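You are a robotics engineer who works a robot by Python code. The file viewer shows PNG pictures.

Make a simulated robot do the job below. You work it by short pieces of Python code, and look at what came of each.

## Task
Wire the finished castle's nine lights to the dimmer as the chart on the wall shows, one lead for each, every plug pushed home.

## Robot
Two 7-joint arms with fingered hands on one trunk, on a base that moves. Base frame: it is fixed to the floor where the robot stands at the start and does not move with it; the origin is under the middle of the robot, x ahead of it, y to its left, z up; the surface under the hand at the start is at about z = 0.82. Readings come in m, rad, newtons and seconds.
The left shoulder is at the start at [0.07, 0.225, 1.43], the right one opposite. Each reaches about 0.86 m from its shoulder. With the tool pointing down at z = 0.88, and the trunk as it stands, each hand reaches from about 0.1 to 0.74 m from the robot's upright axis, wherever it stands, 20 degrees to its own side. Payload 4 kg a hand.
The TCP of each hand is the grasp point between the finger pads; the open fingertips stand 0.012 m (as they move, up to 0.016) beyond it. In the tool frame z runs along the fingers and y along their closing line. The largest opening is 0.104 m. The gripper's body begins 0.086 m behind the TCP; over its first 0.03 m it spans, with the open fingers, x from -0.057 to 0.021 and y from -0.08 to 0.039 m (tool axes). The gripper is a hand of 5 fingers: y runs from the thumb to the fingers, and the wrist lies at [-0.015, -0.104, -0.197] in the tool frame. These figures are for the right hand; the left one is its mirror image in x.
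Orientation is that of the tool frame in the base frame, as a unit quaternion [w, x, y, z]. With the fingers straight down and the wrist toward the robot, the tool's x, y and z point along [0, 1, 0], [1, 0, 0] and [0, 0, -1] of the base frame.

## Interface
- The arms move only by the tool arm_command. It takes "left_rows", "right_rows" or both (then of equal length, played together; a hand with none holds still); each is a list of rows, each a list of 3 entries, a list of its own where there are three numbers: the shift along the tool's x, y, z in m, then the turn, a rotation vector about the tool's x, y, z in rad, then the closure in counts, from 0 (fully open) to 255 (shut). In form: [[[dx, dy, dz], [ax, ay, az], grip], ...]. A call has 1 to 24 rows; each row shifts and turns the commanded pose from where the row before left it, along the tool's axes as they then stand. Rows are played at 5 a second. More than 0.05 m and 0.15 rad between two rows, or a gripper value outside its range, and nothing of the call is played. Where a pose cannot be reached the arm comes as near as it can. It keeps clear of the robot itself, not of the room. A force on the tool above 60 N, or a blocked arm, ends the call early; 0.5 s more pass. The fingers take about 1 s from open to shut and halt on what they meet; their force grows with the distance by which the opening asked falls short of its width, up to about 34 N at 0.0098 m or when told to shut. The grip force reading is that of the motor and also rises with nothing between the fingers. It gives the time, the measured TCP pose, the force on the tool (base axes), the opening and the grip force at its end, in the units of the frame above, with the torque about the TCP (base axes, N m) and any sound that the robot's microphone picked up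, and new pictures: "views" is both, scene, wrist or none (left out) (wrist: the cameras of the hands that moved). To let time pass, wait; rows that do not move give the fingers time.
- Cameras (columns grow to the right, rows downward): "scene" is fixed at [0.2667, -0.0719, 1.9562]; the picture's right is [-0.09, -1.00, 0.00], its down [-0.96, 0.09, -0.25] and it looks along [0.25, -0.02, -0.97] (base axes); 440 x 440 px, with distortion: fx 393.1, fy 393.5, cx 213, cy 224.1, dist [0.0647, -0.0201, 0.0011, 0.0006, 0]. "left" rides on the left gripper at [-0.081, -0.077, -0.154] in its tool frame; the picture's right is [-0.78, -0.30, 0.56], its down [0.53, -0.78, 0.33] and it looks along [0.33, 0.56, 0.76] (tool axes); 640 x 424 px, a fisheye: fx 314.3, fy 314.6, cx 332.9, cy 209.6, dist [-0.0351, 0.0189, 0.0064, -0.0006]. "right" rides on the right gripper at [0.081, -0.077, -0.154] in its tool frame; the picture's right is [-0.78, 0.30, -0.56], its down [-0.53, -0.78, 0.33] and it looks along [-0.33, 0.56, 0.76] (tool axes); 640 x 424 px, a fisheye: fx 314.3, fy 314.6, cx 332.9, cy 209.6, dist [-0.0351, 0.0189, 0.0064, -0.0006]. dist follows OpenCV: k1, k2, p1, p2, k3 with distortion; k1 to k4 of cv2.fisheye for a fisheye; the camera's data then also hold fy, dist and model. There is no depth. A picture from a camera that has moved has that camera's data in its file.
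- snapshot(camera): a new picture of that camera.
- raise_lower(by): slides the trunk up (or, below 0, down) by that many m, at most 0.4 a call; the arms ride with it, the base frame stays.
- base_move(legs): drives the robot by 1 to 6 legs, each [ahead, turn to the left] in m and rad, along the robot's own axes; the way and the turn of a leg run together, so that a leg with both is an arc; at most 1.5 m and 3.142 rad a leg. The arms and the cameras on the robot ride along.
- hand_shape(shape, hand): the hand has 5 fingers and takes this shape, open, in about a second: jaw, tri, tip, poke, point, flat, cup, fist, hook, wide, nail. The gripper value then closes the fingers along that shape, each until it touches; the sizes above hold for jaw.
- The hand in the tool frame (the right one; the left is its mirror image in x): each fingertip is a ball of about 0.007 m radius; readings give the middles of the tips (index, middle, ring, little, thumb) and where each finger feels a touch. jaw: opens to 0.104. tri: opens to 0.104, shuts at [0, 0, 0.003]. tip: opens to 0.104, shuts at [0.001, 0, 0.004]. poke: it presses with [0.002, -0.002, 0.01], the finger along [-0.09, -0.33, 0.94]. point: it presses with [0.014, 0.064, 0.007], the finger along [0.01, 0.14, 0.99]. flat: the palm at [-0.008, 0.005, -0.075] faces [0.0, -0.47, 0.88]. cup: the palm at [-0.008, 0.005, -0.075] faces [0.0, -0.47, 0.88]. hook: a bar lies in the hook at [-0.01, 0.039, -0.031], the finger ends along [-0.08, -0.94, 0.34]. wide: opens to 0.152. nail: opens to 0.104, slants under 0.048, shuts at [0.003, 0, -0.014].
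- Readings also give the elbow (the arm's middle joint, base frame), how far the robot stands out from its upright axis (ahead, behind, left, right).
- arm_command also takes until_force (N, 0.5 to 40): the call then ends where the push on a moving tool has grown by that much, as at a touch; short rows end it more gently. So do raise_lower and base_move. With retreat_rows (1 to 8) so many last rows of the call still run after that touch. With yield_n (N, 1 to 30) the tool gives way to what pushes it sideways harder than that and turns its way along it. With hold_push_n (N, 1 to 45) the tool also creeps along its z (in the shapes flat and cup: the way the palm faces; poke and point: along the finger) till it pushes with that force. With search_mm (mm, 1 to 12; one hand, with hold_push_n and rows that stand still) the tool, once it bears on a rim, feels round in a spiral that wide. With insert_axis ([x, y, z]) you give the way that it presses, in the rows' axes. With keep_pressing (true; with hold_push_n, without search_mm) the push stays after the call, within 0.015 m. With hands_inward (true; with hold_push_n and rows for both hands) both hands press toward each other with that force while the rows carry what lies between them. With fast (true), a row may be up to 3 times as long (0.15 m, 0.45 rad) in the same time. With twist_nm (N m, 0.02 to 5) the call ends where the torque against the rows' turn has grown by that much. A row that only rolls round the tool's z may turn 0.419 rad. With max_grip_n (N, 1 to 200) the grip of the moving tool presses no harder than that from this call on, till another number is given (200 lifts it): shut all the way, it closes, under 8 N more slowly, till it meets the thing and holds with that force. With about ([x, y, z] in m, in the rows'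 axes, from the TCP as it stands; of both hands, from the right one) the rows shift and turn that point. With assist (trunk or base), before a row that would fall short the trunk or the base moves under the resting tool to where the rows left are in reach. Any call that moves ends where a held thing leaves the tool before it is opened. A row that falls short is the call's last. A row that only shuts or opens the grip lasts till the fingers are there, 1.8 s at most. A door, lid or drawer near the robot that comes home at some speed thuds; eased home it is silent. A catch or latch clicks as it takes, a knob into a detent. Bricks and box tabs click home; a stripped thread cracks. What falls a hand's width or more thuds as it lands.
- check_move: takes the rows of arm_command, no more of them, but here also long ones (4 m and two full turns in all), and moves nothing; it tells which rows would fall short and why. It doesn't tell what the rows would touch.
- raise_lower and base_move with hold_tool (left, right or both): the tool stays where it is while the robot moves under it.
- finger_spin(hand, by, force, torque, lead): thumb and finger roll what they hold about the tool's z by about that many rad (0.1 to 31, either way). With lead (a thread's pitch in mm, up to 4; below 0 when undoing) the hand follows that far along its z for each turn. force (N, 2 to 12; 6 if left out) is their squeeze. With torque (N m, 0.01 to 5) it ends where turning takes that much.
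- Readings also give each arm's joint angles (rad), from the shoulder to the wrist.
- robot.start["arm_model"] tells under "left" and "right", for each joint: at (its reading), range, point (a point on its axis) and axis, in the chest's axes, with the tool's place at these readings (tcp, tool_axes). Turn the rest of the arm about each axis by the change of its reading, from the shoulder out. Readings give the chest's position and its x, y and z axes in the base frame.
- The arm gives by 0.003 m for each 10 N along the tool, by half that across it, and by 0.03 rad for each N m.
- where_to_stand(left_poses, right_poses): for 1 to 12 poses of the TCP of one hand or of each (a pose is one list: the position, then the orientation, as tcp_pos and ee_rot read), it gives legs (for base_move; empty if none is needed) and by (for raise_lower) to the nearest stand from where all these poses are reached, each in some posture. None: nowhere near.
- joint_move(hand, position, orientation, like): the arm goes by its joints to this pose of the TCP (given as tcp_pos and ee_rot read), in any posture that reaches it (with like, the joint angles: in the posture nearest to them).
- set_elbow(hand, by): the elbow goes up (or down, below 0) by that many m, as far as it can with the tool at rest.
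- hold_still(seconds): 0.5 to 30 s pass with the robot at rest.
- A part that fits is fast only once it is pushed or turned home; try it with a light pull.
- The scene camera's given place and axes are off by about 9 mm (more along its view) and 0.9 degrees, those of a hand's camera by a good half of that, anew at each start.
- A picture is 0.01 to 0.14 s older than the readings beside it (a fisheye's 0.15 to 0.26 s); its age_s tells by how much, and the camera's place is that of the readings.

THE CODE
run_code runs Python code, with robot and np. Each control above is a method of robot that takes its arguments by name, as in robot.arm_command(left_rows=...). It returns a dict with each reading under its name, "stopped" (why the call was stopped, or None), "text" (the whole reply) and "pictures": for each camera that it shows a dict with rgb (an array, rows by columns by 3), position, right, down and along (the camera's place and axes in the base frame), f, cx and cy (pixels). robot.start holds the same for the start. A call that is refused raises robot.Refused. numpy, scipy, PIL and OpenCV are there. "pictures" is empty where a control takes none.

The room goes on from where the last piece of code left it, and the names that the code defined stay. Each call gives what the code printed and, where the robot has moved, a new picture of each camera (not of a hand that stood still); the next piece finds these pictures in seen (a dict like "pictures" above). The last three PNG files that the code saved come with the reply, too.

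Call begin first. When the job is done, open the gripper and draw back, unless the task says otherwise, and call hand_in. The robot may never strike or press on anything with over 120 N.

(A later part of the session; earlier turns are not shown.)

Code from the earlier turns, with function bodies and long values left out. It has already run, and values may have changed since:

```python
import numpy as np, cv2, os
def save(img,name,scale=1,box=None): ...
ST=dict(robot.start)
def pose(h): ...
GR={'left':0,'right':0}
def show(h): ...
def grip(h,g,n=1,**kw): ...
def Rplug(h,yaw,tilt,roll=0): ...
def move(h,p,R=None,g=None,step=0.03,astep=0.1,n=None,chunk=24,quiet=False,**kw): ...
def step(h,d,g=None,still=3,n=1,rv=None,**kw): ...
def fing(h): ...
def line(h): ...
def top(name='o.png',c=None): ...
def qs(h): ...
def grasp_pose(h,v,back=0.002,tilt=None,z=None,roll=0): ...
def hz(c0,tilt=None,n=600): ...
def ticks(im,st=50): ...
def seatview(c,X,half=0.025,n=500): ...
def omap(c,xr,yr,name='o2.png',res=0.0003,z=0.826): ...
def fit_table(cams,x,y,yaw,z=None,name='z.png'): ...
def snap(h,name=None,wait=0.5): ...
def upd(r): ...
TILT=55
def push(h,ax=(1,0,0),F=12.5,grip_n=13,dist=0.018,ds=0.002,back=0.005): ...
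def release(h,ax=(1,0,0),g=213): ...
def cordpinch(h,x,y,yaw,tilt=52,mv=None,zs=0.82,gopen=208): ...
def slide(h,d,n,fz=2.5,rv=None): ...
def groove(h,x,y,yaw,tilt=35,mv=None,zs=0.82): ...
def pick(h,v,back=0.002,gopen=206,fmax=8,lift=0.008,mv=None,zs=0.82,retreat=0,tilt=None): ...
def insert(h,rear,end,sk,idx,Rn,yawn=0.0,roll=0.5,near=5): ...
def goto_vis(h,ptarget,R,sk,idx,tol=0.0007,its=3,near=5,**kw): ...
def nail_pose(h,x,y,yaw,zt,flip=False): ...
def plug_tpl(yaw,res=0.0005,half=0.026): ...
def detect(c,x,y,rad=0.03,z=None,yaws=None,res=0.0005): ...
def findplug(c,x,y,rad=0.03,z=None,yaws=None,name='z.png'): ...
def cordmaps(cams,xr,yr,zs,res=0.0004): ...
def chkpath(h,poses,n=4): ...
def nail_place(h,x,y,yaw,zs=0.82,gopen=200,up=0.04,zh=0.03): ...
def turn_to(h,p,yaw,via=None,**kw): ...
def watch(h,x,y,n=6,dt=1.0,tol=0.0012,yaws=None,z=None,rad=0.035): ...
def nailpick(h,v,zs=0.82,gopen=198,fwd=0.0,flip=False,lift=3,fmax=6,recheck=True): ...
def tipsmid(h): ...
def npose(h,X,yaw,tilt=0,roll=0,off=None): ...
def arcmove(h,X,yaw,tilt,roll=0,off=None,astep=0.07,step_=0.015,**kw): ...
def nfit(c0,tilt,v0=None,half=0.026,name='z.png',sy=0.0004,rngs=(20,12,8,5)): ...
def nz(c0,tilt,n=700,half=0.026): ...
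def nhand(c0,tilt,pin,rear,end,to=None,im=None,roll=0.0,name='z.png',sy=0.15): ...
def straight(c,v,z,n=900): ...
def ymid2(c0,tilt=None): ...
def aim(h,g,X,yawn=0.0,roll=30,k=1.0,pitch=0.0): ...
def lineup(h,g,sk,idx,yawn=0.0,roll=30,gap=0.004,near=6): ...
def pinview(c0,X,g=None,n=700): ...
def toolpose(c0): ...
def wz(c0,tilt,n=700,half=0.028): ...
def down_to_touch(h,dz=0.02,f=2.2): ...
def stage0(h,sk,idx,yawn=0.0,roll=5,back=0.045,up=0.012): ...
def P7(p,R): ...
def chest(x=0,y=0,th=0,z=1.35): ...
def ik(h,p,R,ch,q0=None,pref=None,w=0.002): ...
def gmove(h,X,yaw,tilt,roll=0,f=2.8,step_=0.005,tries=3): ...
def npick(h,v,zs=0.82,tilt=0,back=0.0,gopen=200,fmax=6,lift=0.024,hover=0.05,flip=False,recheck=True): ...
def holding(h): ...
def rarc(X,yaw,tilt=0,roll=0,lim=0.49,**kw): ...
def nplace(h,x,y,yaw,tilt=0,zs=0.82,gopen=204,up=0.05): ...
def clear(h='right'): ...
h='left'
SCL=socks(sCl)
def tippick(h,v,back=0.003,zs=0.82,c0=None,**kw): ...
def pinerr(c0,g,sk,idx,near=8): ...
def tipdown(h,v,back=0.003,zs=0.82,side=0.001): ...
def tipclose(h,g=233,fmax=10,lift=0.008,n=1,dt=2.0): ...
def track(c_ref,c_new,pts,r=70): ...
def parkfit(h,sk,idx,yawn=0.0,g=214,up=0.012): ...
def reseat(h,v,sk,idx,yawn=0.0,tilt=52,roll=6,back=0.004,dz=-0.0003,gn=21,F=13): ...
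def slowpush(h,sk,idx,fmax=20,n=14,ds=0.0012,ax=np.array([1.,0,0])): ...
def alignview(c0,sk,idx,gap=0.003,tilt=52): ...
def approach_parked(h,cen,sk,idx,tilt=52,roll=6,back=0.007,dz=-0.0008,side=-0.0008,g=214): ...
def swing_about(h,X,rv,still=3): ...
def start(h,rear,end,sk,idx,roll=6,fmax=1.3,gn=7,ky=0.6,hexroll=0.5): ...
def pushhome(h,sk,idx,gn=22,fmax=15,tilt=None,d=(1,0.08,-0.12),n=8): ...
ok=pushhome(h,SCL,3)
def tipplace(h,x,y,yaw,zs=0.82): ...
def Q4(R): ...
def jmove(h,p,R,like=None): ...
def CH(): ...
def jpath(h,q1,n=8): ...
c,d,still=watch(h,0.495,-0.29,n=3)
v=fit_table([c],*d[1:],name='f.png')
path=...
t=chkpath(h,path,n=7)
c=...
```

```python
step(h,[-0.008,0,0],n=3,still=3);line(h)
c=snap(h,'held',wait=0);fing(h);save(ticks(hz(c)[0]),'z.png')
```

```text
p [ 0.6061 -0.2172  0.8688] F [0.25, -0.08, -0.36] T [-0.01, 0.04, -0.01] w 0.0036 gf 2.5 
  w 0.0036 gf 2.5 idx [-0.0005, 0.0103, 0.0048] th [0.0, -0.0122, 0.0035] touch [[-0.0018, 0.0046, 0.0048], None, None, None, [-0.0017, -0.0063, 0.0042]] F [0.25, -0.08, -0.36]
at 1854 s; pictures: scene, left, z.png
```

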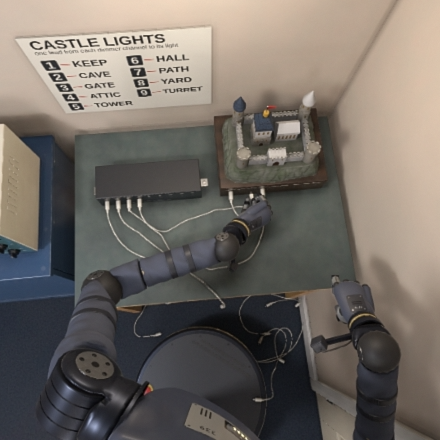

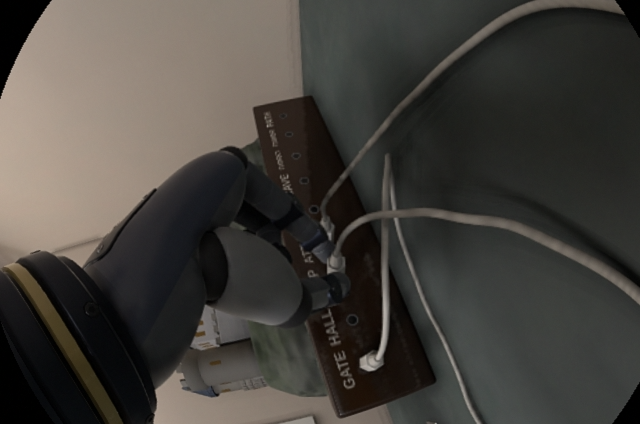

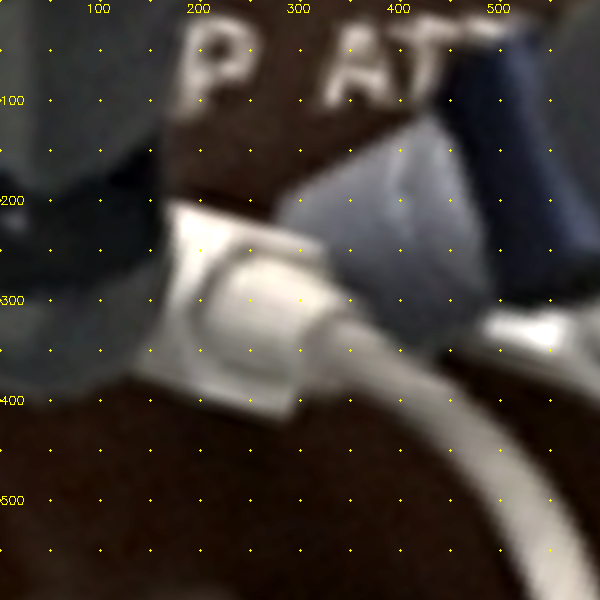

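```python
_track=track
def track(c_ref,c_new,pts,r=70):
    a=hz(c_ref)[0].astype(np.float32).mean(2);b=hz(c_new)[0].astype(np.float32).mean(2);sh=[]
    for (x,y),rr in zip(pts,(80,50)):
        x,y=int(x),int(y);y0,x0=max(0,y-rr),max(0,x-rr);t=a[y0:y+rr,x0:x+rr];m=cv2.matchTemplate(b,t,cv2.TM_CCOEFF_NORMED)
        w=m[max(0,y0-r):y0+r,max(0,x0-r):x0+r];j=np.unravel_index(w.argmax(),w.shape)
        sh.append((int(j[1]+max(0,x0-r)-x0),int(j[0]+max(0,y0-r)-y0),round(float(w.max()),2)))
    print('  track',sh)
    d0=np.array(sh[0][:2]) if sh[0][2]>0.85 else np.zeros(2);d1=np.array(sh[1][:2])
    if sh[1][2]<0.9 or np.abs(d1-d0).max()>15: d1=d0
    return [tuple(np.array(pts[0])+d0),tuple(np.array(pts[1])+d1)]
start(h,(262,318),(336,348),SCL,2,roll=0,hexroll=0.15)
```

```text
track [(0, 0, 1.0), (0, 0, 1.0)]
centre [10.9  1.  -3.8] yaw,pitch [-0.6  2.8] pin [32.2  0.8 -2.8] axis above tips -1.6, centre ahead of tips 7.6
  track [(15, 6, 0.97), (26, 5, 0.97)]
centre [ 9.6  1.3 -4.1] yaw,pitch [2.8 2.5] pin [30.9  2.3 -3.2] axis above tips -1.1, centre ahead of tips 6.6
  err mm [ 4.1 -1.4 -0.3]
  err mm [ 0.4 -0.2  0.3]
  p [ 0.6094 -0.2218  0.867 ] F [-0.16, -0.56, -0.11] T [0.02, 0.04, -0.02] w 0.0056 gf 3.4 
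  p [ 0.6114 -0.2222  0.8672] F [0.3, -0.18, -0.12] T [-0.02, -0.01, 0.0] w 0.0057 gf 3.2 
  p [ 0.6125 -0.221   0.8655] F [-0.47, -0.06, 0.05] T [0.02, 0.0, 0.02] w 0.0057 gf 3.1 
  p [ 0.6146 -0.2209  0.8665] F [-1.17, -0.13, 0.16] T [0.02, 0.0, 0.0] w 0.0052 gf 3.6 
  p [ 0.6145 -0.2221  0.8652] F [-2.45, -0.48, 0.1] T [-0.01, 0.02, -0.01] w 0.0052 gf 7.0 
force pin past first touch (mm) [ 5.2  0.2 -0.5]
  ideal rear,end [[229.0, 317.0], [301.0, 346.0]] TCP-socket [-25.5  -3.4   4.1]
at 1869 s; pictures: scene, left, f.png, z.png
```

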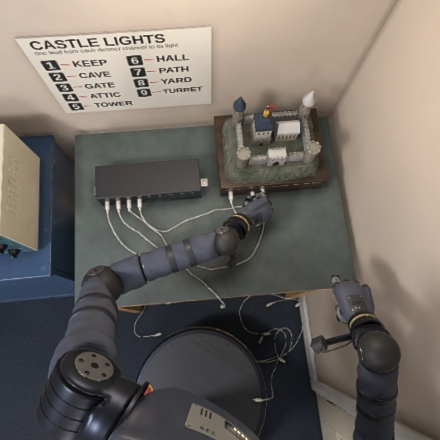

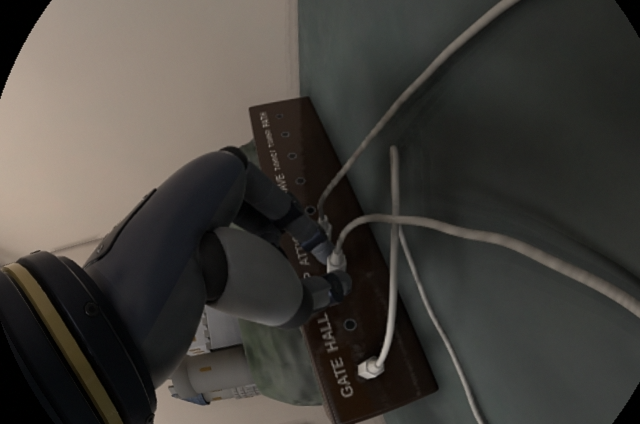

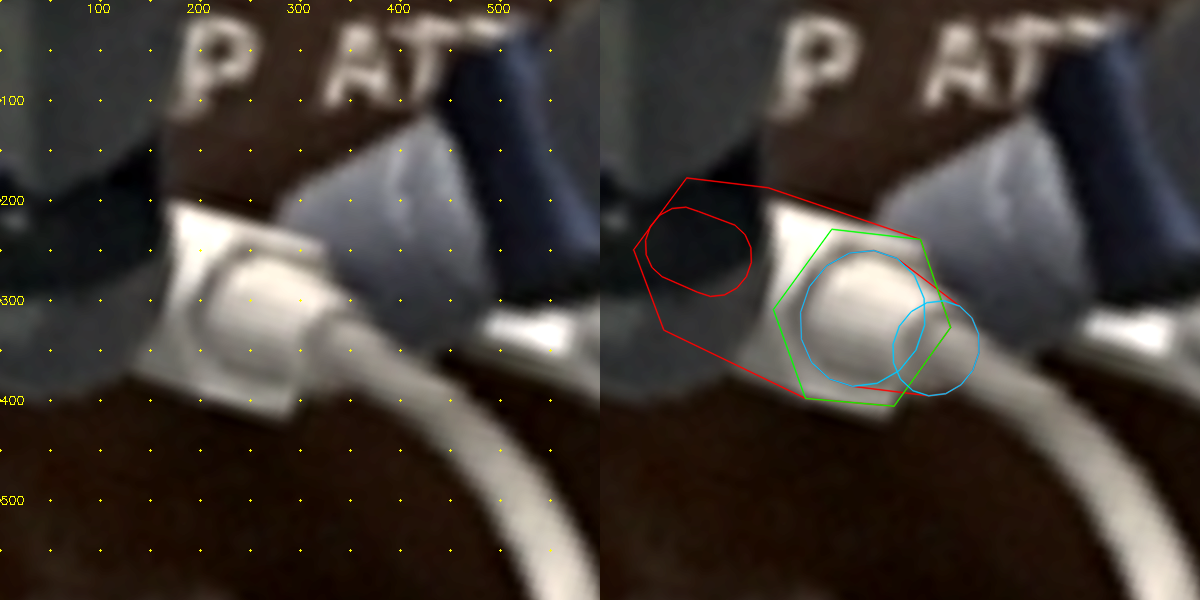

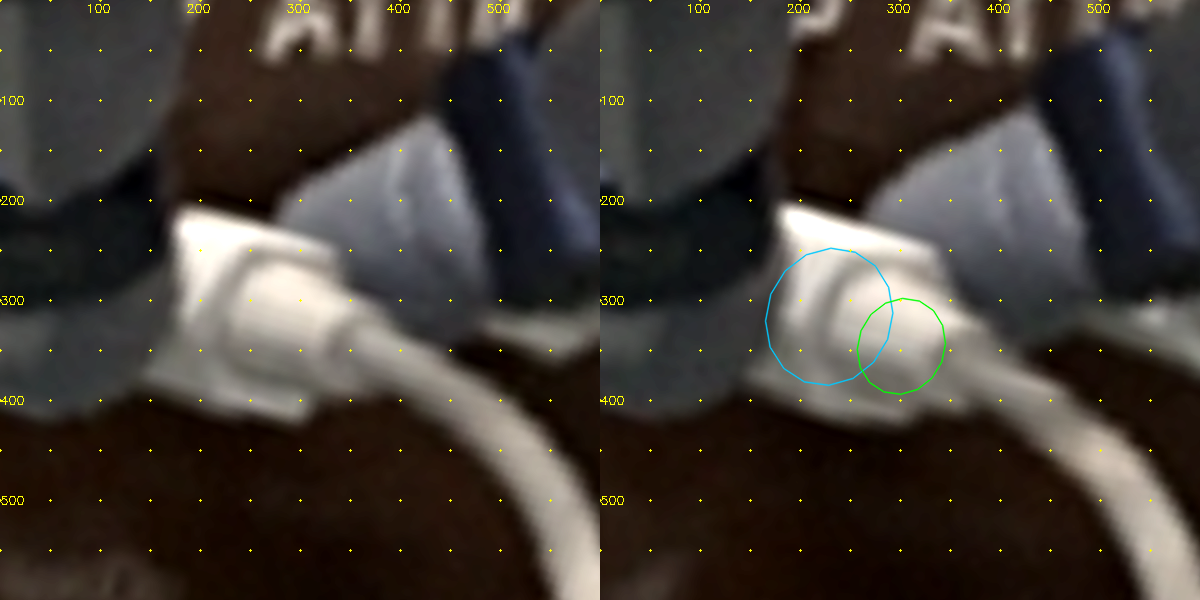

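```python
step(h,[-0.0005,0.002,0.0004],n=2,still=3);line(h)
c=snap(h,'s2',wait=0);a=alignview(c,SCL,2,gap=0.005,tilt=TILT)
step(h,[0.001,0,0],still=3);line(h)
c=snap(h,'s2',wait=0);b=alignview(c,SCL,2,gap=0.005,tilt=TILT)
save(np.hstack([a,b]),'z.png')
```

```text
p [ 0.6144 -0.2194  0.8658] F [-1.3, -0.58, 0.05] T [0.01, 0.02, -0.03] w 0.007 gf 3.3 
  ideal rear,end [[280.0, 322.0], [354.0, 351.0]] TCP-socket [-25.7  -0.9   4.2]
  p [ 0.6152 -0.22    0.8659] F [-2.11, -0.48, -0.01] T [0.03, -0.01, -0.01] w 0.0049 gf 6.1 
  ideal rear,end [[273.0, 325.0], [347.0, 355.0]] TCP-socket [-25.4  -1.5   4.3]
at 1876 s; pictures: scene, z.png
```

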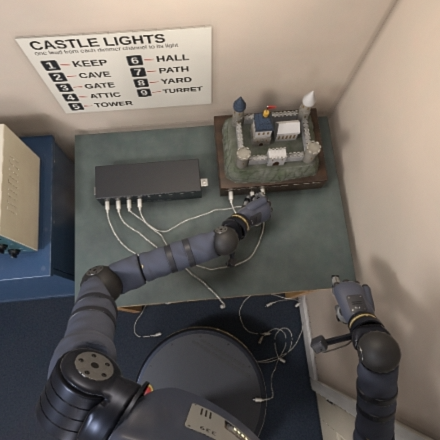

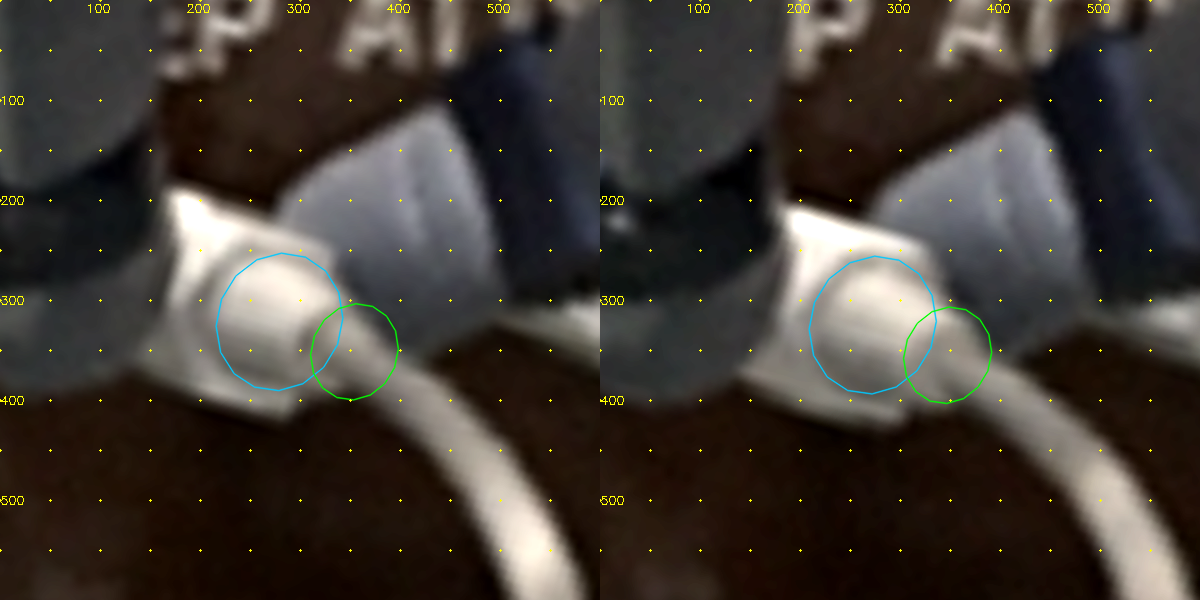

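```python
ok=pushhome(h,SCL,2,gn=19,d=(1,0.06,-0.14),fmax=13)
if ok: print('pull',release(h,g=215))
```

```text
p [ 0.6158 -0.2194  0.867 ] F [-1.52, -0.29, 0.58] T [0.03, 0.01, -0.03] w 0.005 gf 8.7 
  ideal rear,end [[265.0, 324.0], [339.0, 354.0]] TCP-socket [-25.   -1.3   4.6]
  p [ 0.618  -0.2199  0.8662] F [-2.94, -0.89, 0.52] T [0.01, 0.0, -0.02] w 0.004 gf 19.1 
  p [ 0.6182 -0.2179  0.8644] F None T [0.0, -0.02, -0.02] w 0.0 gf 14.4 stopped in row 2 (left hand): the held thing left the tool; the commanded pose is now the measured one
  ideal rear,end [[311.0, 314.0], [388.0, 344.0]] TCP-socket [-21.4   0.1   3.5]
Traceback (most recent call last):
  File "code188", line 1, in <module>
    ok=pushhome(h,SCL,2,gn=19,d=(1,0.06,-0.14),fmax=13)
  File "code175", line 29, in pushhome
    f=-ST[h+'_mean force'][0]
       ~~^^^^^^^^^^^^^^^^^
KeyError: 'left_mean force'
at 1883 s; pictures: scene, left
```

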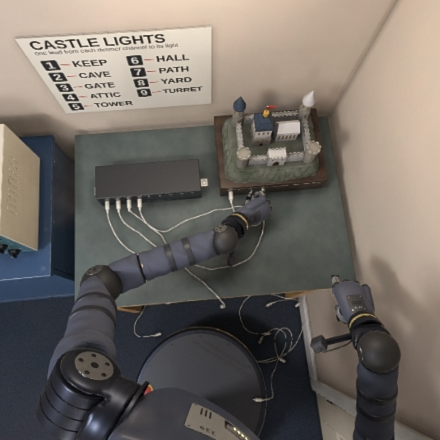

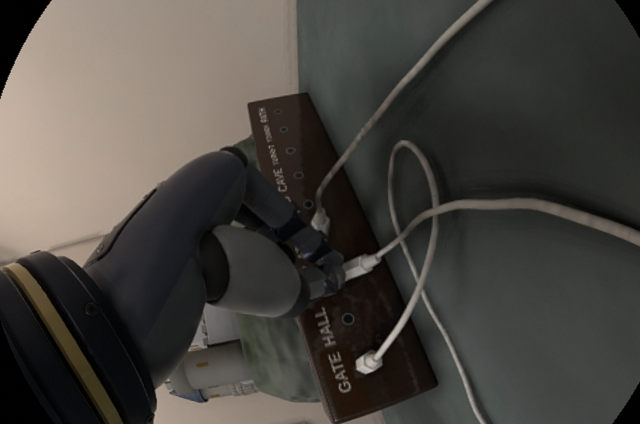

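```python
step(h,[-0.002,0,0.012],n=3,still=2);line(h)
grip(h,214,2)
move(h,[0.605,-0.219,0.895],Rplug(h,0,45,0),step=0.008,quiet=True)
c1=snap(h,'K1');save(seatview(c1,SCL[2],0.03,600),'a.png')
```

```text
p [ 0.6165 -0.2175  0.8768] F [0.24, -0.3, -0.16] T [0.0, 0.0, -0.01] w 0.0 gf 18.7
at 1891 s; pictures: scene, left, a.png
```

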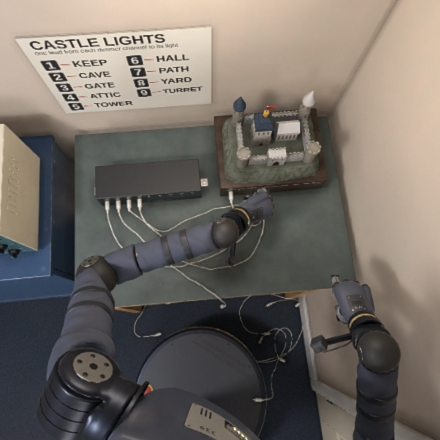

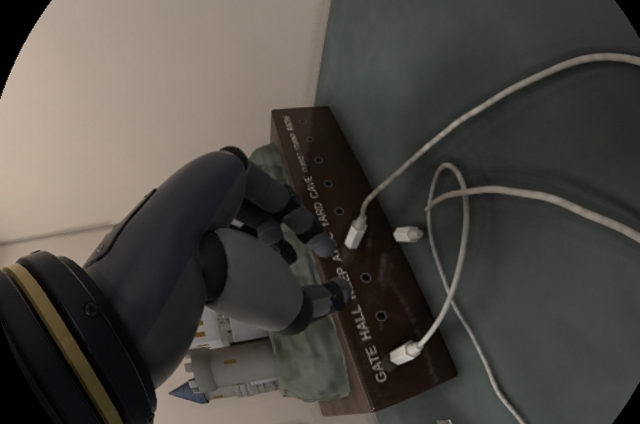

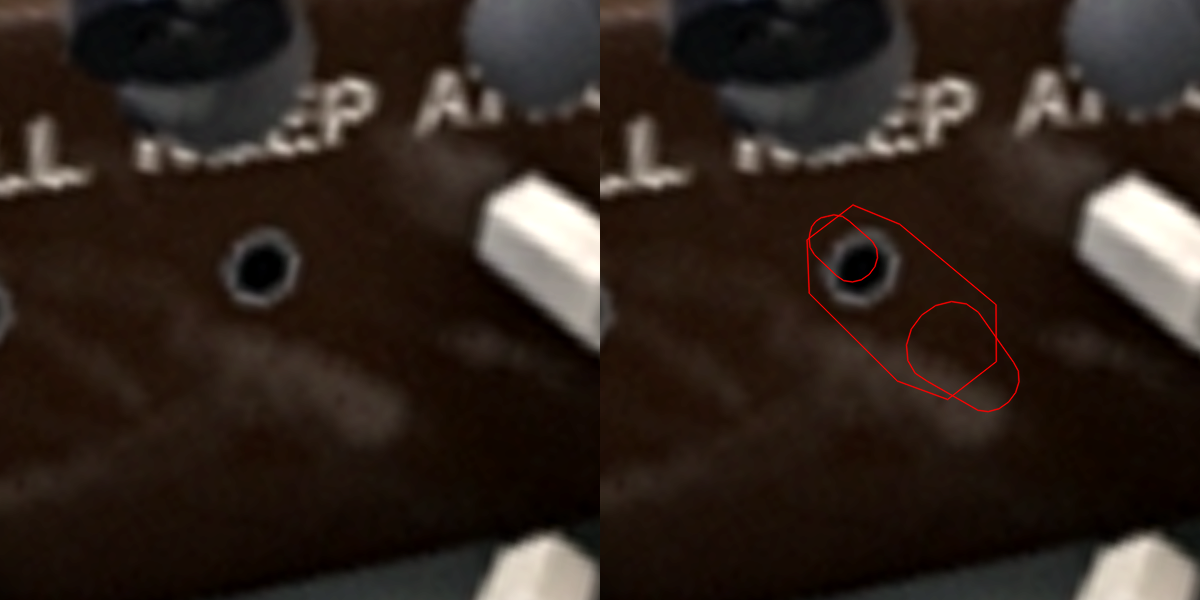

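```python
c1=snap(h,'K1')
move(h,[0.56,-0.26,0.93],Rplug(h,10,20,20),step=0.015,quiet=True)
c2=snap(h,'K2')
save(cordmaps([c1,c2],(0.44,0.65),(-0.32,-0.10),[0.825,0.845],res=0.0004),'o2.png')
```

```text
at 1897 s; pictures: scene, left, o2.png
```

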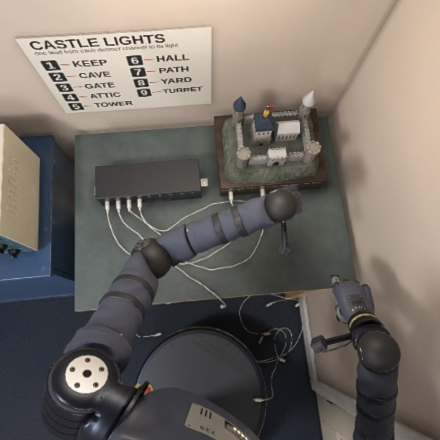

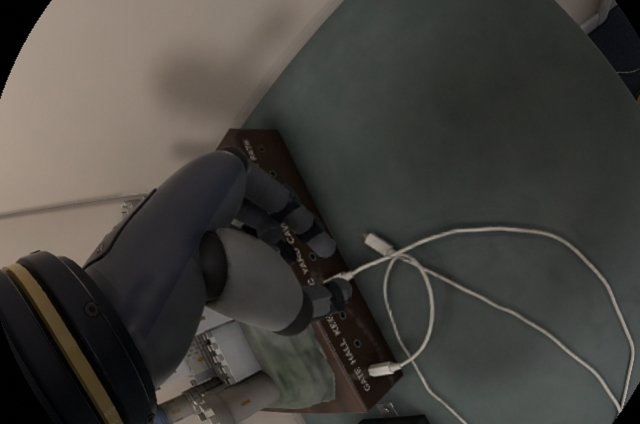

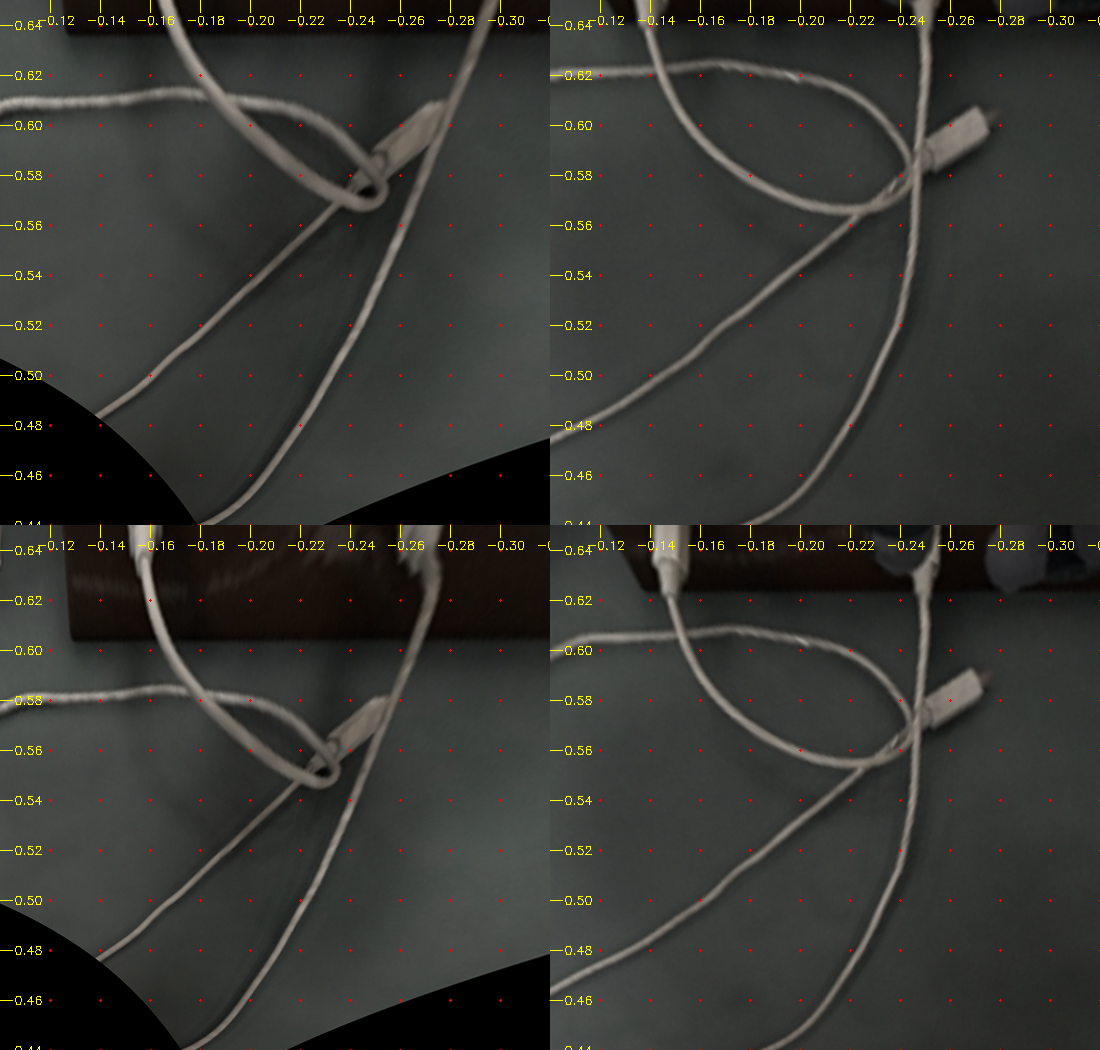

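```python
move(h,[0.52,-0.19,0.92],Rplug(h,-30,0,0),step=0.02,astep=0.12,quiet=True)
upd(robot.hand_shape(shape='nail',hand=h));grip(h,212,2)
arcmove(h,[0.522,-0.175,0.85],-52,0,astep=0.12);print(ST['left_joint angles'])
c=snap(h,'N1');omap(c,(0.46,0.60),(-0.26,-0.10),res=0.00025,z=0.822);
```

```text
[0.686, 0.396, -0.642, 1.122, 1.312, -1.532, -1.545]
at 1909 s; pictures: scene, left, o2.png
```

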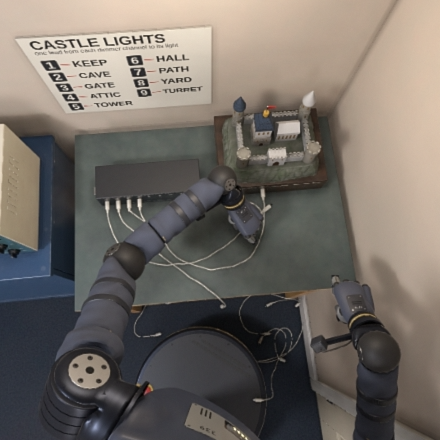

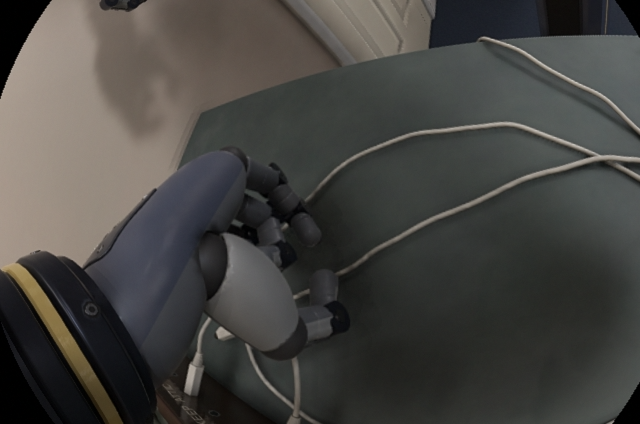

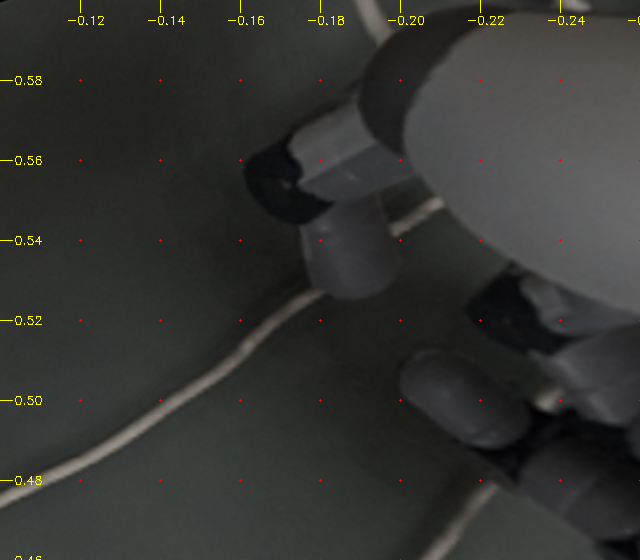

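```python
gmove(h,[0.5235,-0.174,0.821],-52,0,f=2.5,step_=0.003)
c0=snap(h,wait=0);GR[h]=255
upd(robot.arm_command(left_rows=[[[0,0,0],[0,0,0],255]]*4,max_grip_n=5,hold_push_n=3));line(h)
c1=snap(h,wait=0)
step(h,[0,0,0.02],n=4,still=3);line(h);fing(h)
c2=snap(h,wait=0)
save(np.hstack([k['rgb'][170:380,220:430] for k in (c0,c1,c2)]),'n.png',2.7)
```

```text
p [ 0.5244 -0.1776  0.8135] F [-0.28, -0.32, 1.48] T [0.0, 0.04, 0.01] w 0.0179 gf 0.0 
  touch [[-0.0057, 0.0114, -0.0065], None, None, None, None]
  p [ 0.5242 -0.1777  0.8137] F [-0.34, 0.37, 3.25] T [-0.02, 0.0, 0.0] w 0.0002 gf 5.3 
  p [ 0.525  -0.1771  0.8327] F [-0.06, 0.06, 0.16] T [-0.03, 0.01, 0.02] w 0.0002 gf 4.8 
  w 0.0002 gf 4.8 idx [-0.0043, 0.0034, -0.0127] th [-0.0036, -0.0089, -0.0135] touch None F [-0.06, 0.06, 0.16]
at 1921 s; pictures: scene, left, n.png
```

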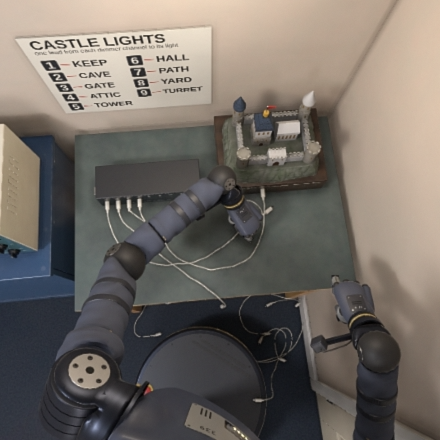

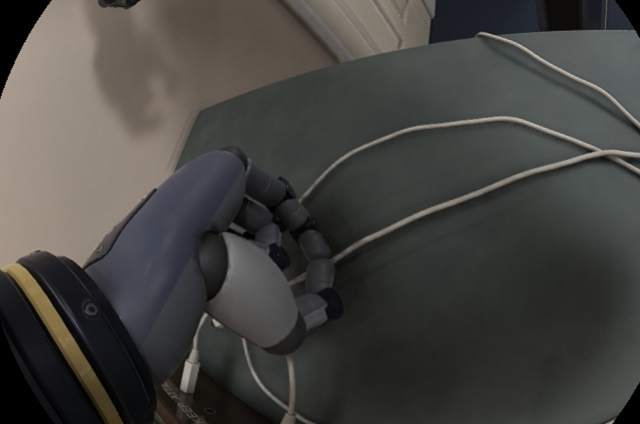

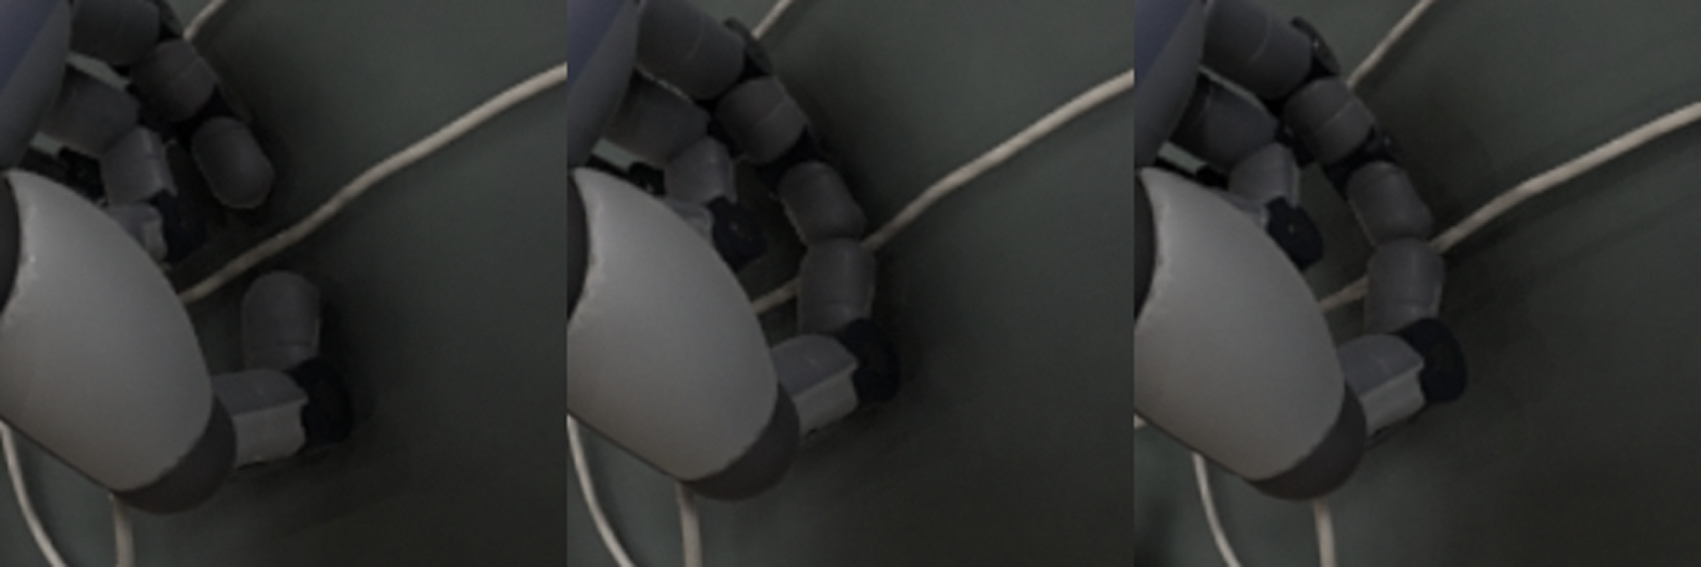

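```python
for X,yw in (([0.485,-0.125,0.836],-50),([0.445,-0.09,0.838],-35)):
    if not gmove(h,X,yw,0,f=2.5,step_=0.005): break
show(h);c=snap(h,'N1');cs=qs('scene');top(c=cs);
```

```text
left t=1929.3 p [ 0.4471 -0.0918  0.8227] F [ 0.  -0.6  0.8] w 0.0002 gf 4.7 elb [0.3652 0.2547 1.0254] out [0.513, 0.27, 0.496, 0.411] stop None
at 1931 s; pictures: scene, left, o.png
```

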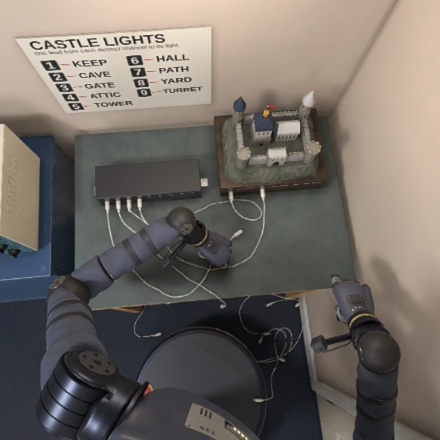

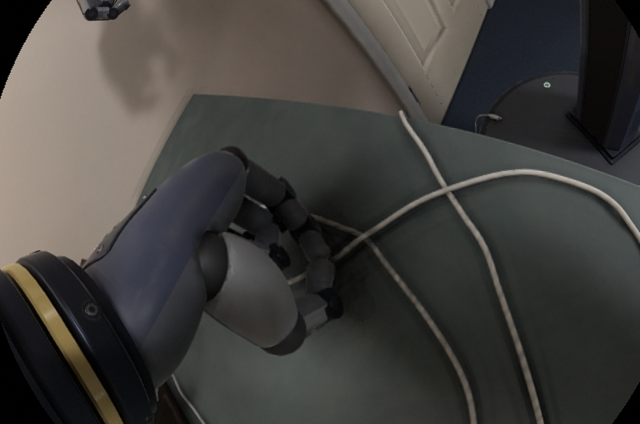

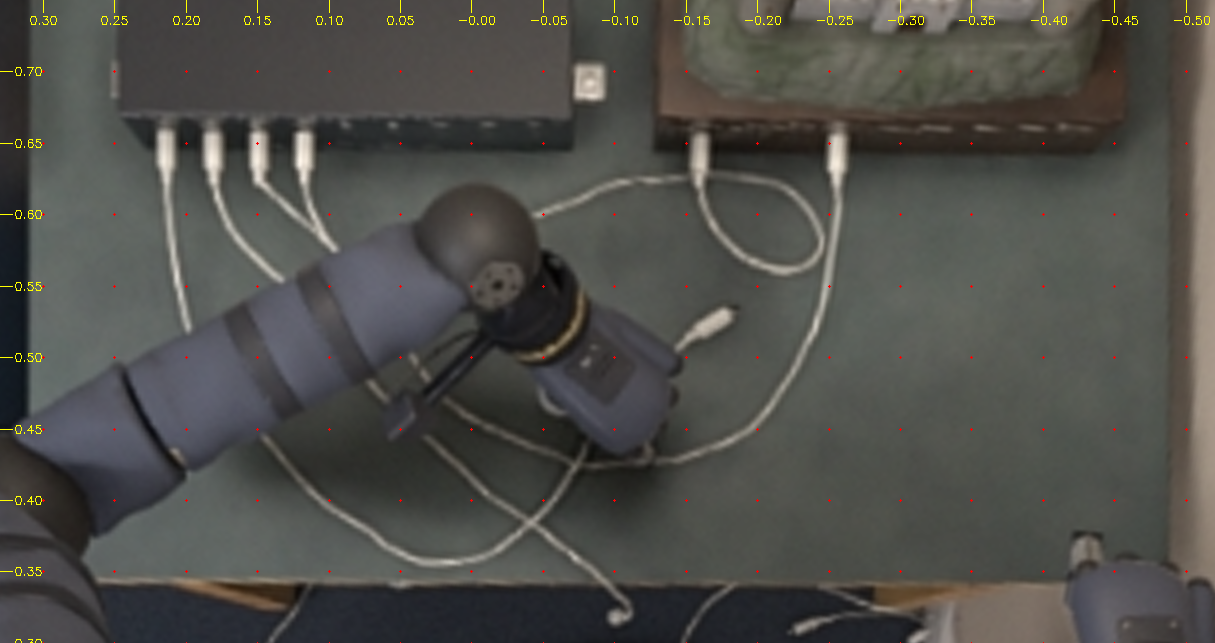

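```python
gmove(h,[0.452,-0.097,0.829],-35,0,f=2.5,step_=0.004)
grip(h,200,2);move(h,pose(h)[0]+[0,0,0.05],step=0.012,quiet=True)
upd(robot.hand_shape(shape='tip',hand=h));grip(h,206,2)
move(h,[0.515,-0.16,0.915],Rplug(h,-35,30,10),step=0.025,quiet=True)
c,d,still=watch(h,0.525,-0.17,n=4);v=fit_table([c],*d[1:],name='f.png');print(still,ST['left_joint angles'])
if still and tipdown(h,v,back=0.002):
    print(ST['left_joint angles'])
    tipclose(h,g=242,fmax=8)
```

```text
t 1944 match 0.93 0.5340 -0.1810 -60
  t 1946 match 0.92 0.5335 -0.1825 -60
  t 1948 match 0.93 0.5320 -0.1845 -60
  t 1950 match 0.92 0.5315 -0.1855 -54
plug [ 0.5297 -0.1824  0.8265] [-56.5   0.    0. ] n [40] med 0.84
True [0.375, 0.644, -0.545, 1.922, 0.906, -1.201, -1.127]
plug [ 0.5267 -0.1805  0.8265] [-56.2   0.   28.6] n [36] med 0.96
  p [ 0.5257 -0.1759  0.8297] F [-0.03, 0.0, 0.11] T [0.02, 0.03, 0.0] w 0.0202 gf 0.1 
  p [ 0.5253 -0.1757  0.8291] F [0.09, 0.05, 1.39] T [0.0, -0.02, -0.01] w 0.0168 gf 0.1 
  p [ 0.5256 -0.1757  0.8288] F [0.23, 0.05, 2.47] T [-0.06, -0.01, -0.01] w 0.0239 gf 5.3 
  tips [ 0.513  -0.188   0.8264] [ 0.5414 -0.1673  0.8278] [[-0.0022, 0.0192, 0.0123], None, None, None, [-0.0024, -0.0216, 0.0122]]
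[0.176, 0.599, -0.461, 1.518, 1.651, -0.799, -2.447]
  p [ 0.5258 -0.177   0.83  ] F [-0.41, -0.28, 2.74] T [-0.04, 0.02, 0.04] w 0.0137 gf 8.1 
  p [ 0.5253 -0.1769  0.8359] F [0.17, 0.11, 0.07] T [-0.03, 0.0, 0.02] w 0.0143 gf 3.5 
  w 0.0143 gf 3.5 idx [-0.001, 0.0118, 0.0028] th [-0.0009, -0.0121, 0.0023] touch [[-0.0013, 0.0058, 0.003], None, None, None, [-0.0009, -0.0048, 0.0039]] F [0.17, 0.11, 0.07]
at 1965 s; pictures: scene, left, f.png, z.png
```

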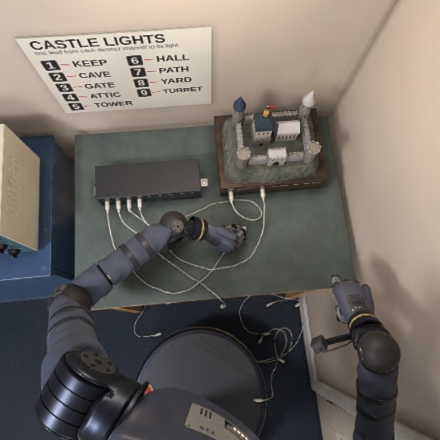

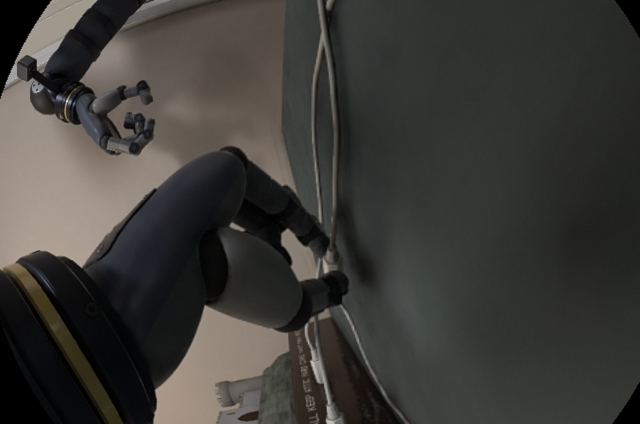

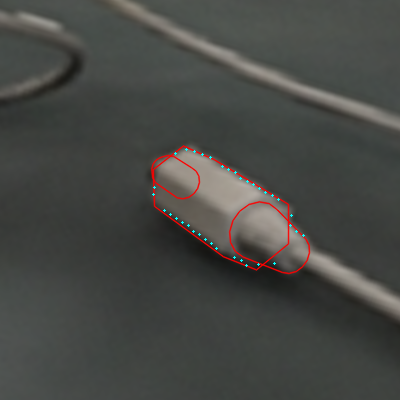

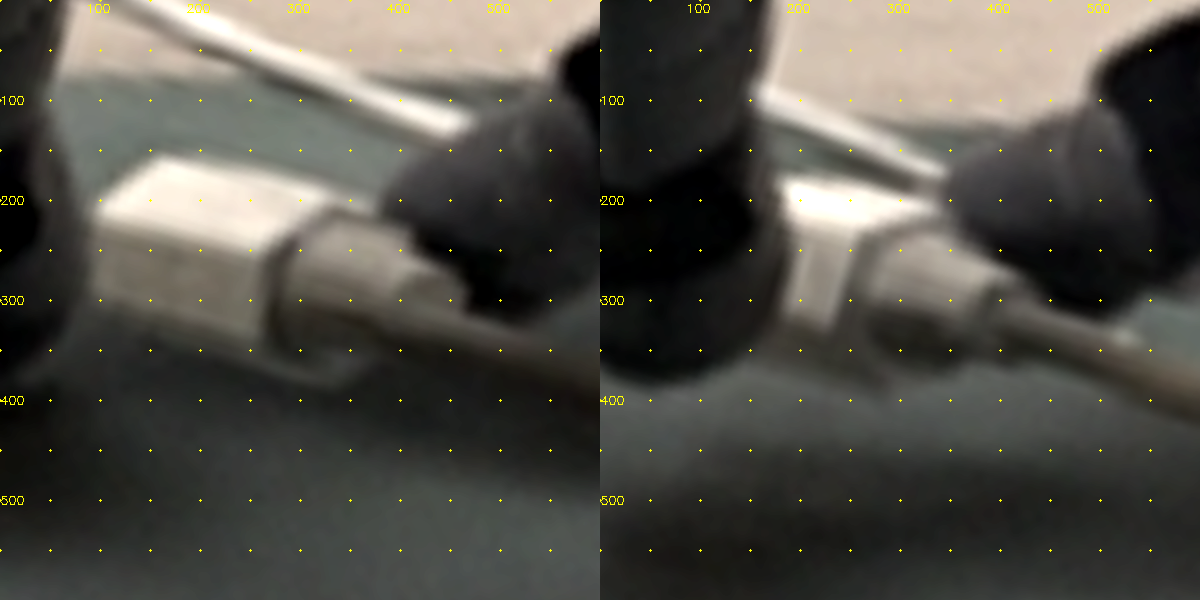

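```python
def carry(h,path,n=7):
    t=chkpath(h,path,n=n)
    if not t.startswith('every'): print(t[:300]);return False
    for p,R in path:
        move(h,p,R,step=0.018,astep=0.11,quiet=True)
        if ST['stopped'] or ST['short']: show(h);break
    c=snap(h,'held');fing(h);print(ST[h+'_joint angles']);save(ticks(hz(c)[0]),'z.png');return holding(h)
carry(h,[([0.52,-0.18,0.875],Rplug(h,-45,48,12)),([0.55,-0.21,0.885],Rplug(h,-10,48,10)),(SCL[2]+[-0.048,0,0.016],Rplug(h,0,TILT,0))])
```

```text
w 0.0127 gf 3.8 idx [-0.001, 0.0118, 0.0028] th [-0.001, -0.0111, 0.0022] touch [[-0.0007, 0.0058, 0.0038], None, None, None, [-0.0018, -0.0052, 0.0022]] F [0.09, 0.05, -0.03]
[0.175, 0.206, -0.421, 1.686, -0.159, -0.733, -0.712]
at 1973 s; pictures: scene, left, z.png
```

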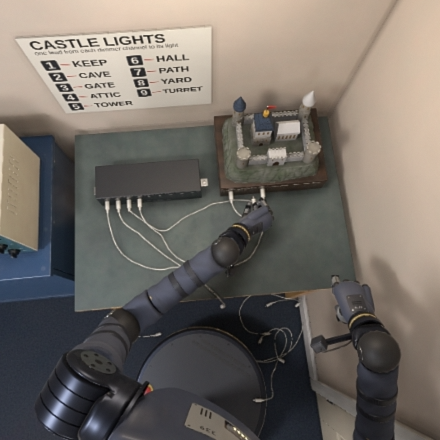

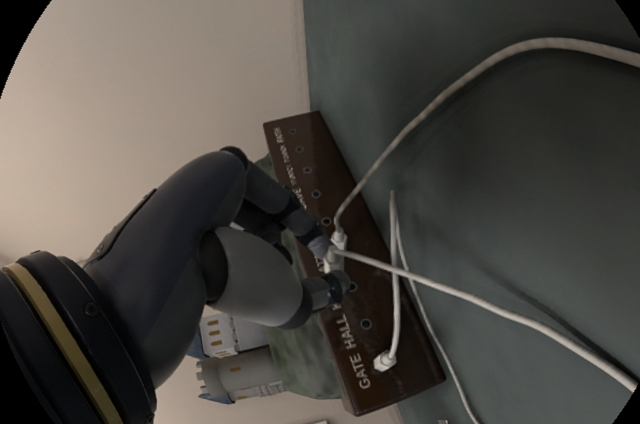

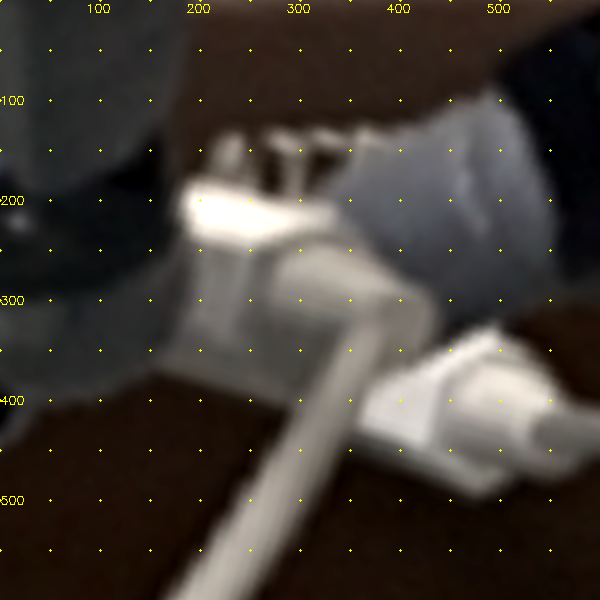

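```python
start(h,(312,305),(392,328),SCL,2,roll=0,hexroll=0.6,fmax=1.6)
```

```text
track [(1, 8, 0.97), (1, 6, 0.96)]
centre [ 7.1 -0.4 -3.7] yaw,pitch [ 0.3 -0.1] pin [28.4 -0.3 -3.8] axis above tips -1.0, centre ahead of tips 4.3
  track [(0, -2, 0.96), (-10, -15, 0.4)]
  err mm [ 1.2 -0.7 -0.5]
  p [ 0.6103 -0.2174  0.8652] F [0.23, 0.13, -0.28] T [0.01, -0.03, 0.01] w 0.008 gf 3.8 
  p [ 0.6129 -0.2189  0.8658] F [0.36, 0.38, -0.31] T [-0.01, -0.01, -0.01] w 0.008 gf 3.1 
  p [ 0.6138 -0.2192  0.8666] F [-0.12, -0.32, -0.32] T [-0.01, 0.0, -0.01] w 0.008 gf 3.5 
  p [ 0.6152 -0.2193  0.8664] F [-1.06, -0.56, -0.18] T [0.04, -0.04, -0.01] w 0.008 gf 3.7 
  p [ 0.615  -0.2195  0.8656] F [-1.7, 0.24, -0.09] T [-0.01, -0.03, -0.05] w 0.0091 gf 3.2 
force pin past first touch (mm) [ 4.1 -0.6  0.7]
  ideal rear,end [[273.0, 322.0], [349.0, 343.0]] TCP-socket [-24.3  -1.2   4.4]
at 1988 s; pictures: scene, left, f.png, z.png
```

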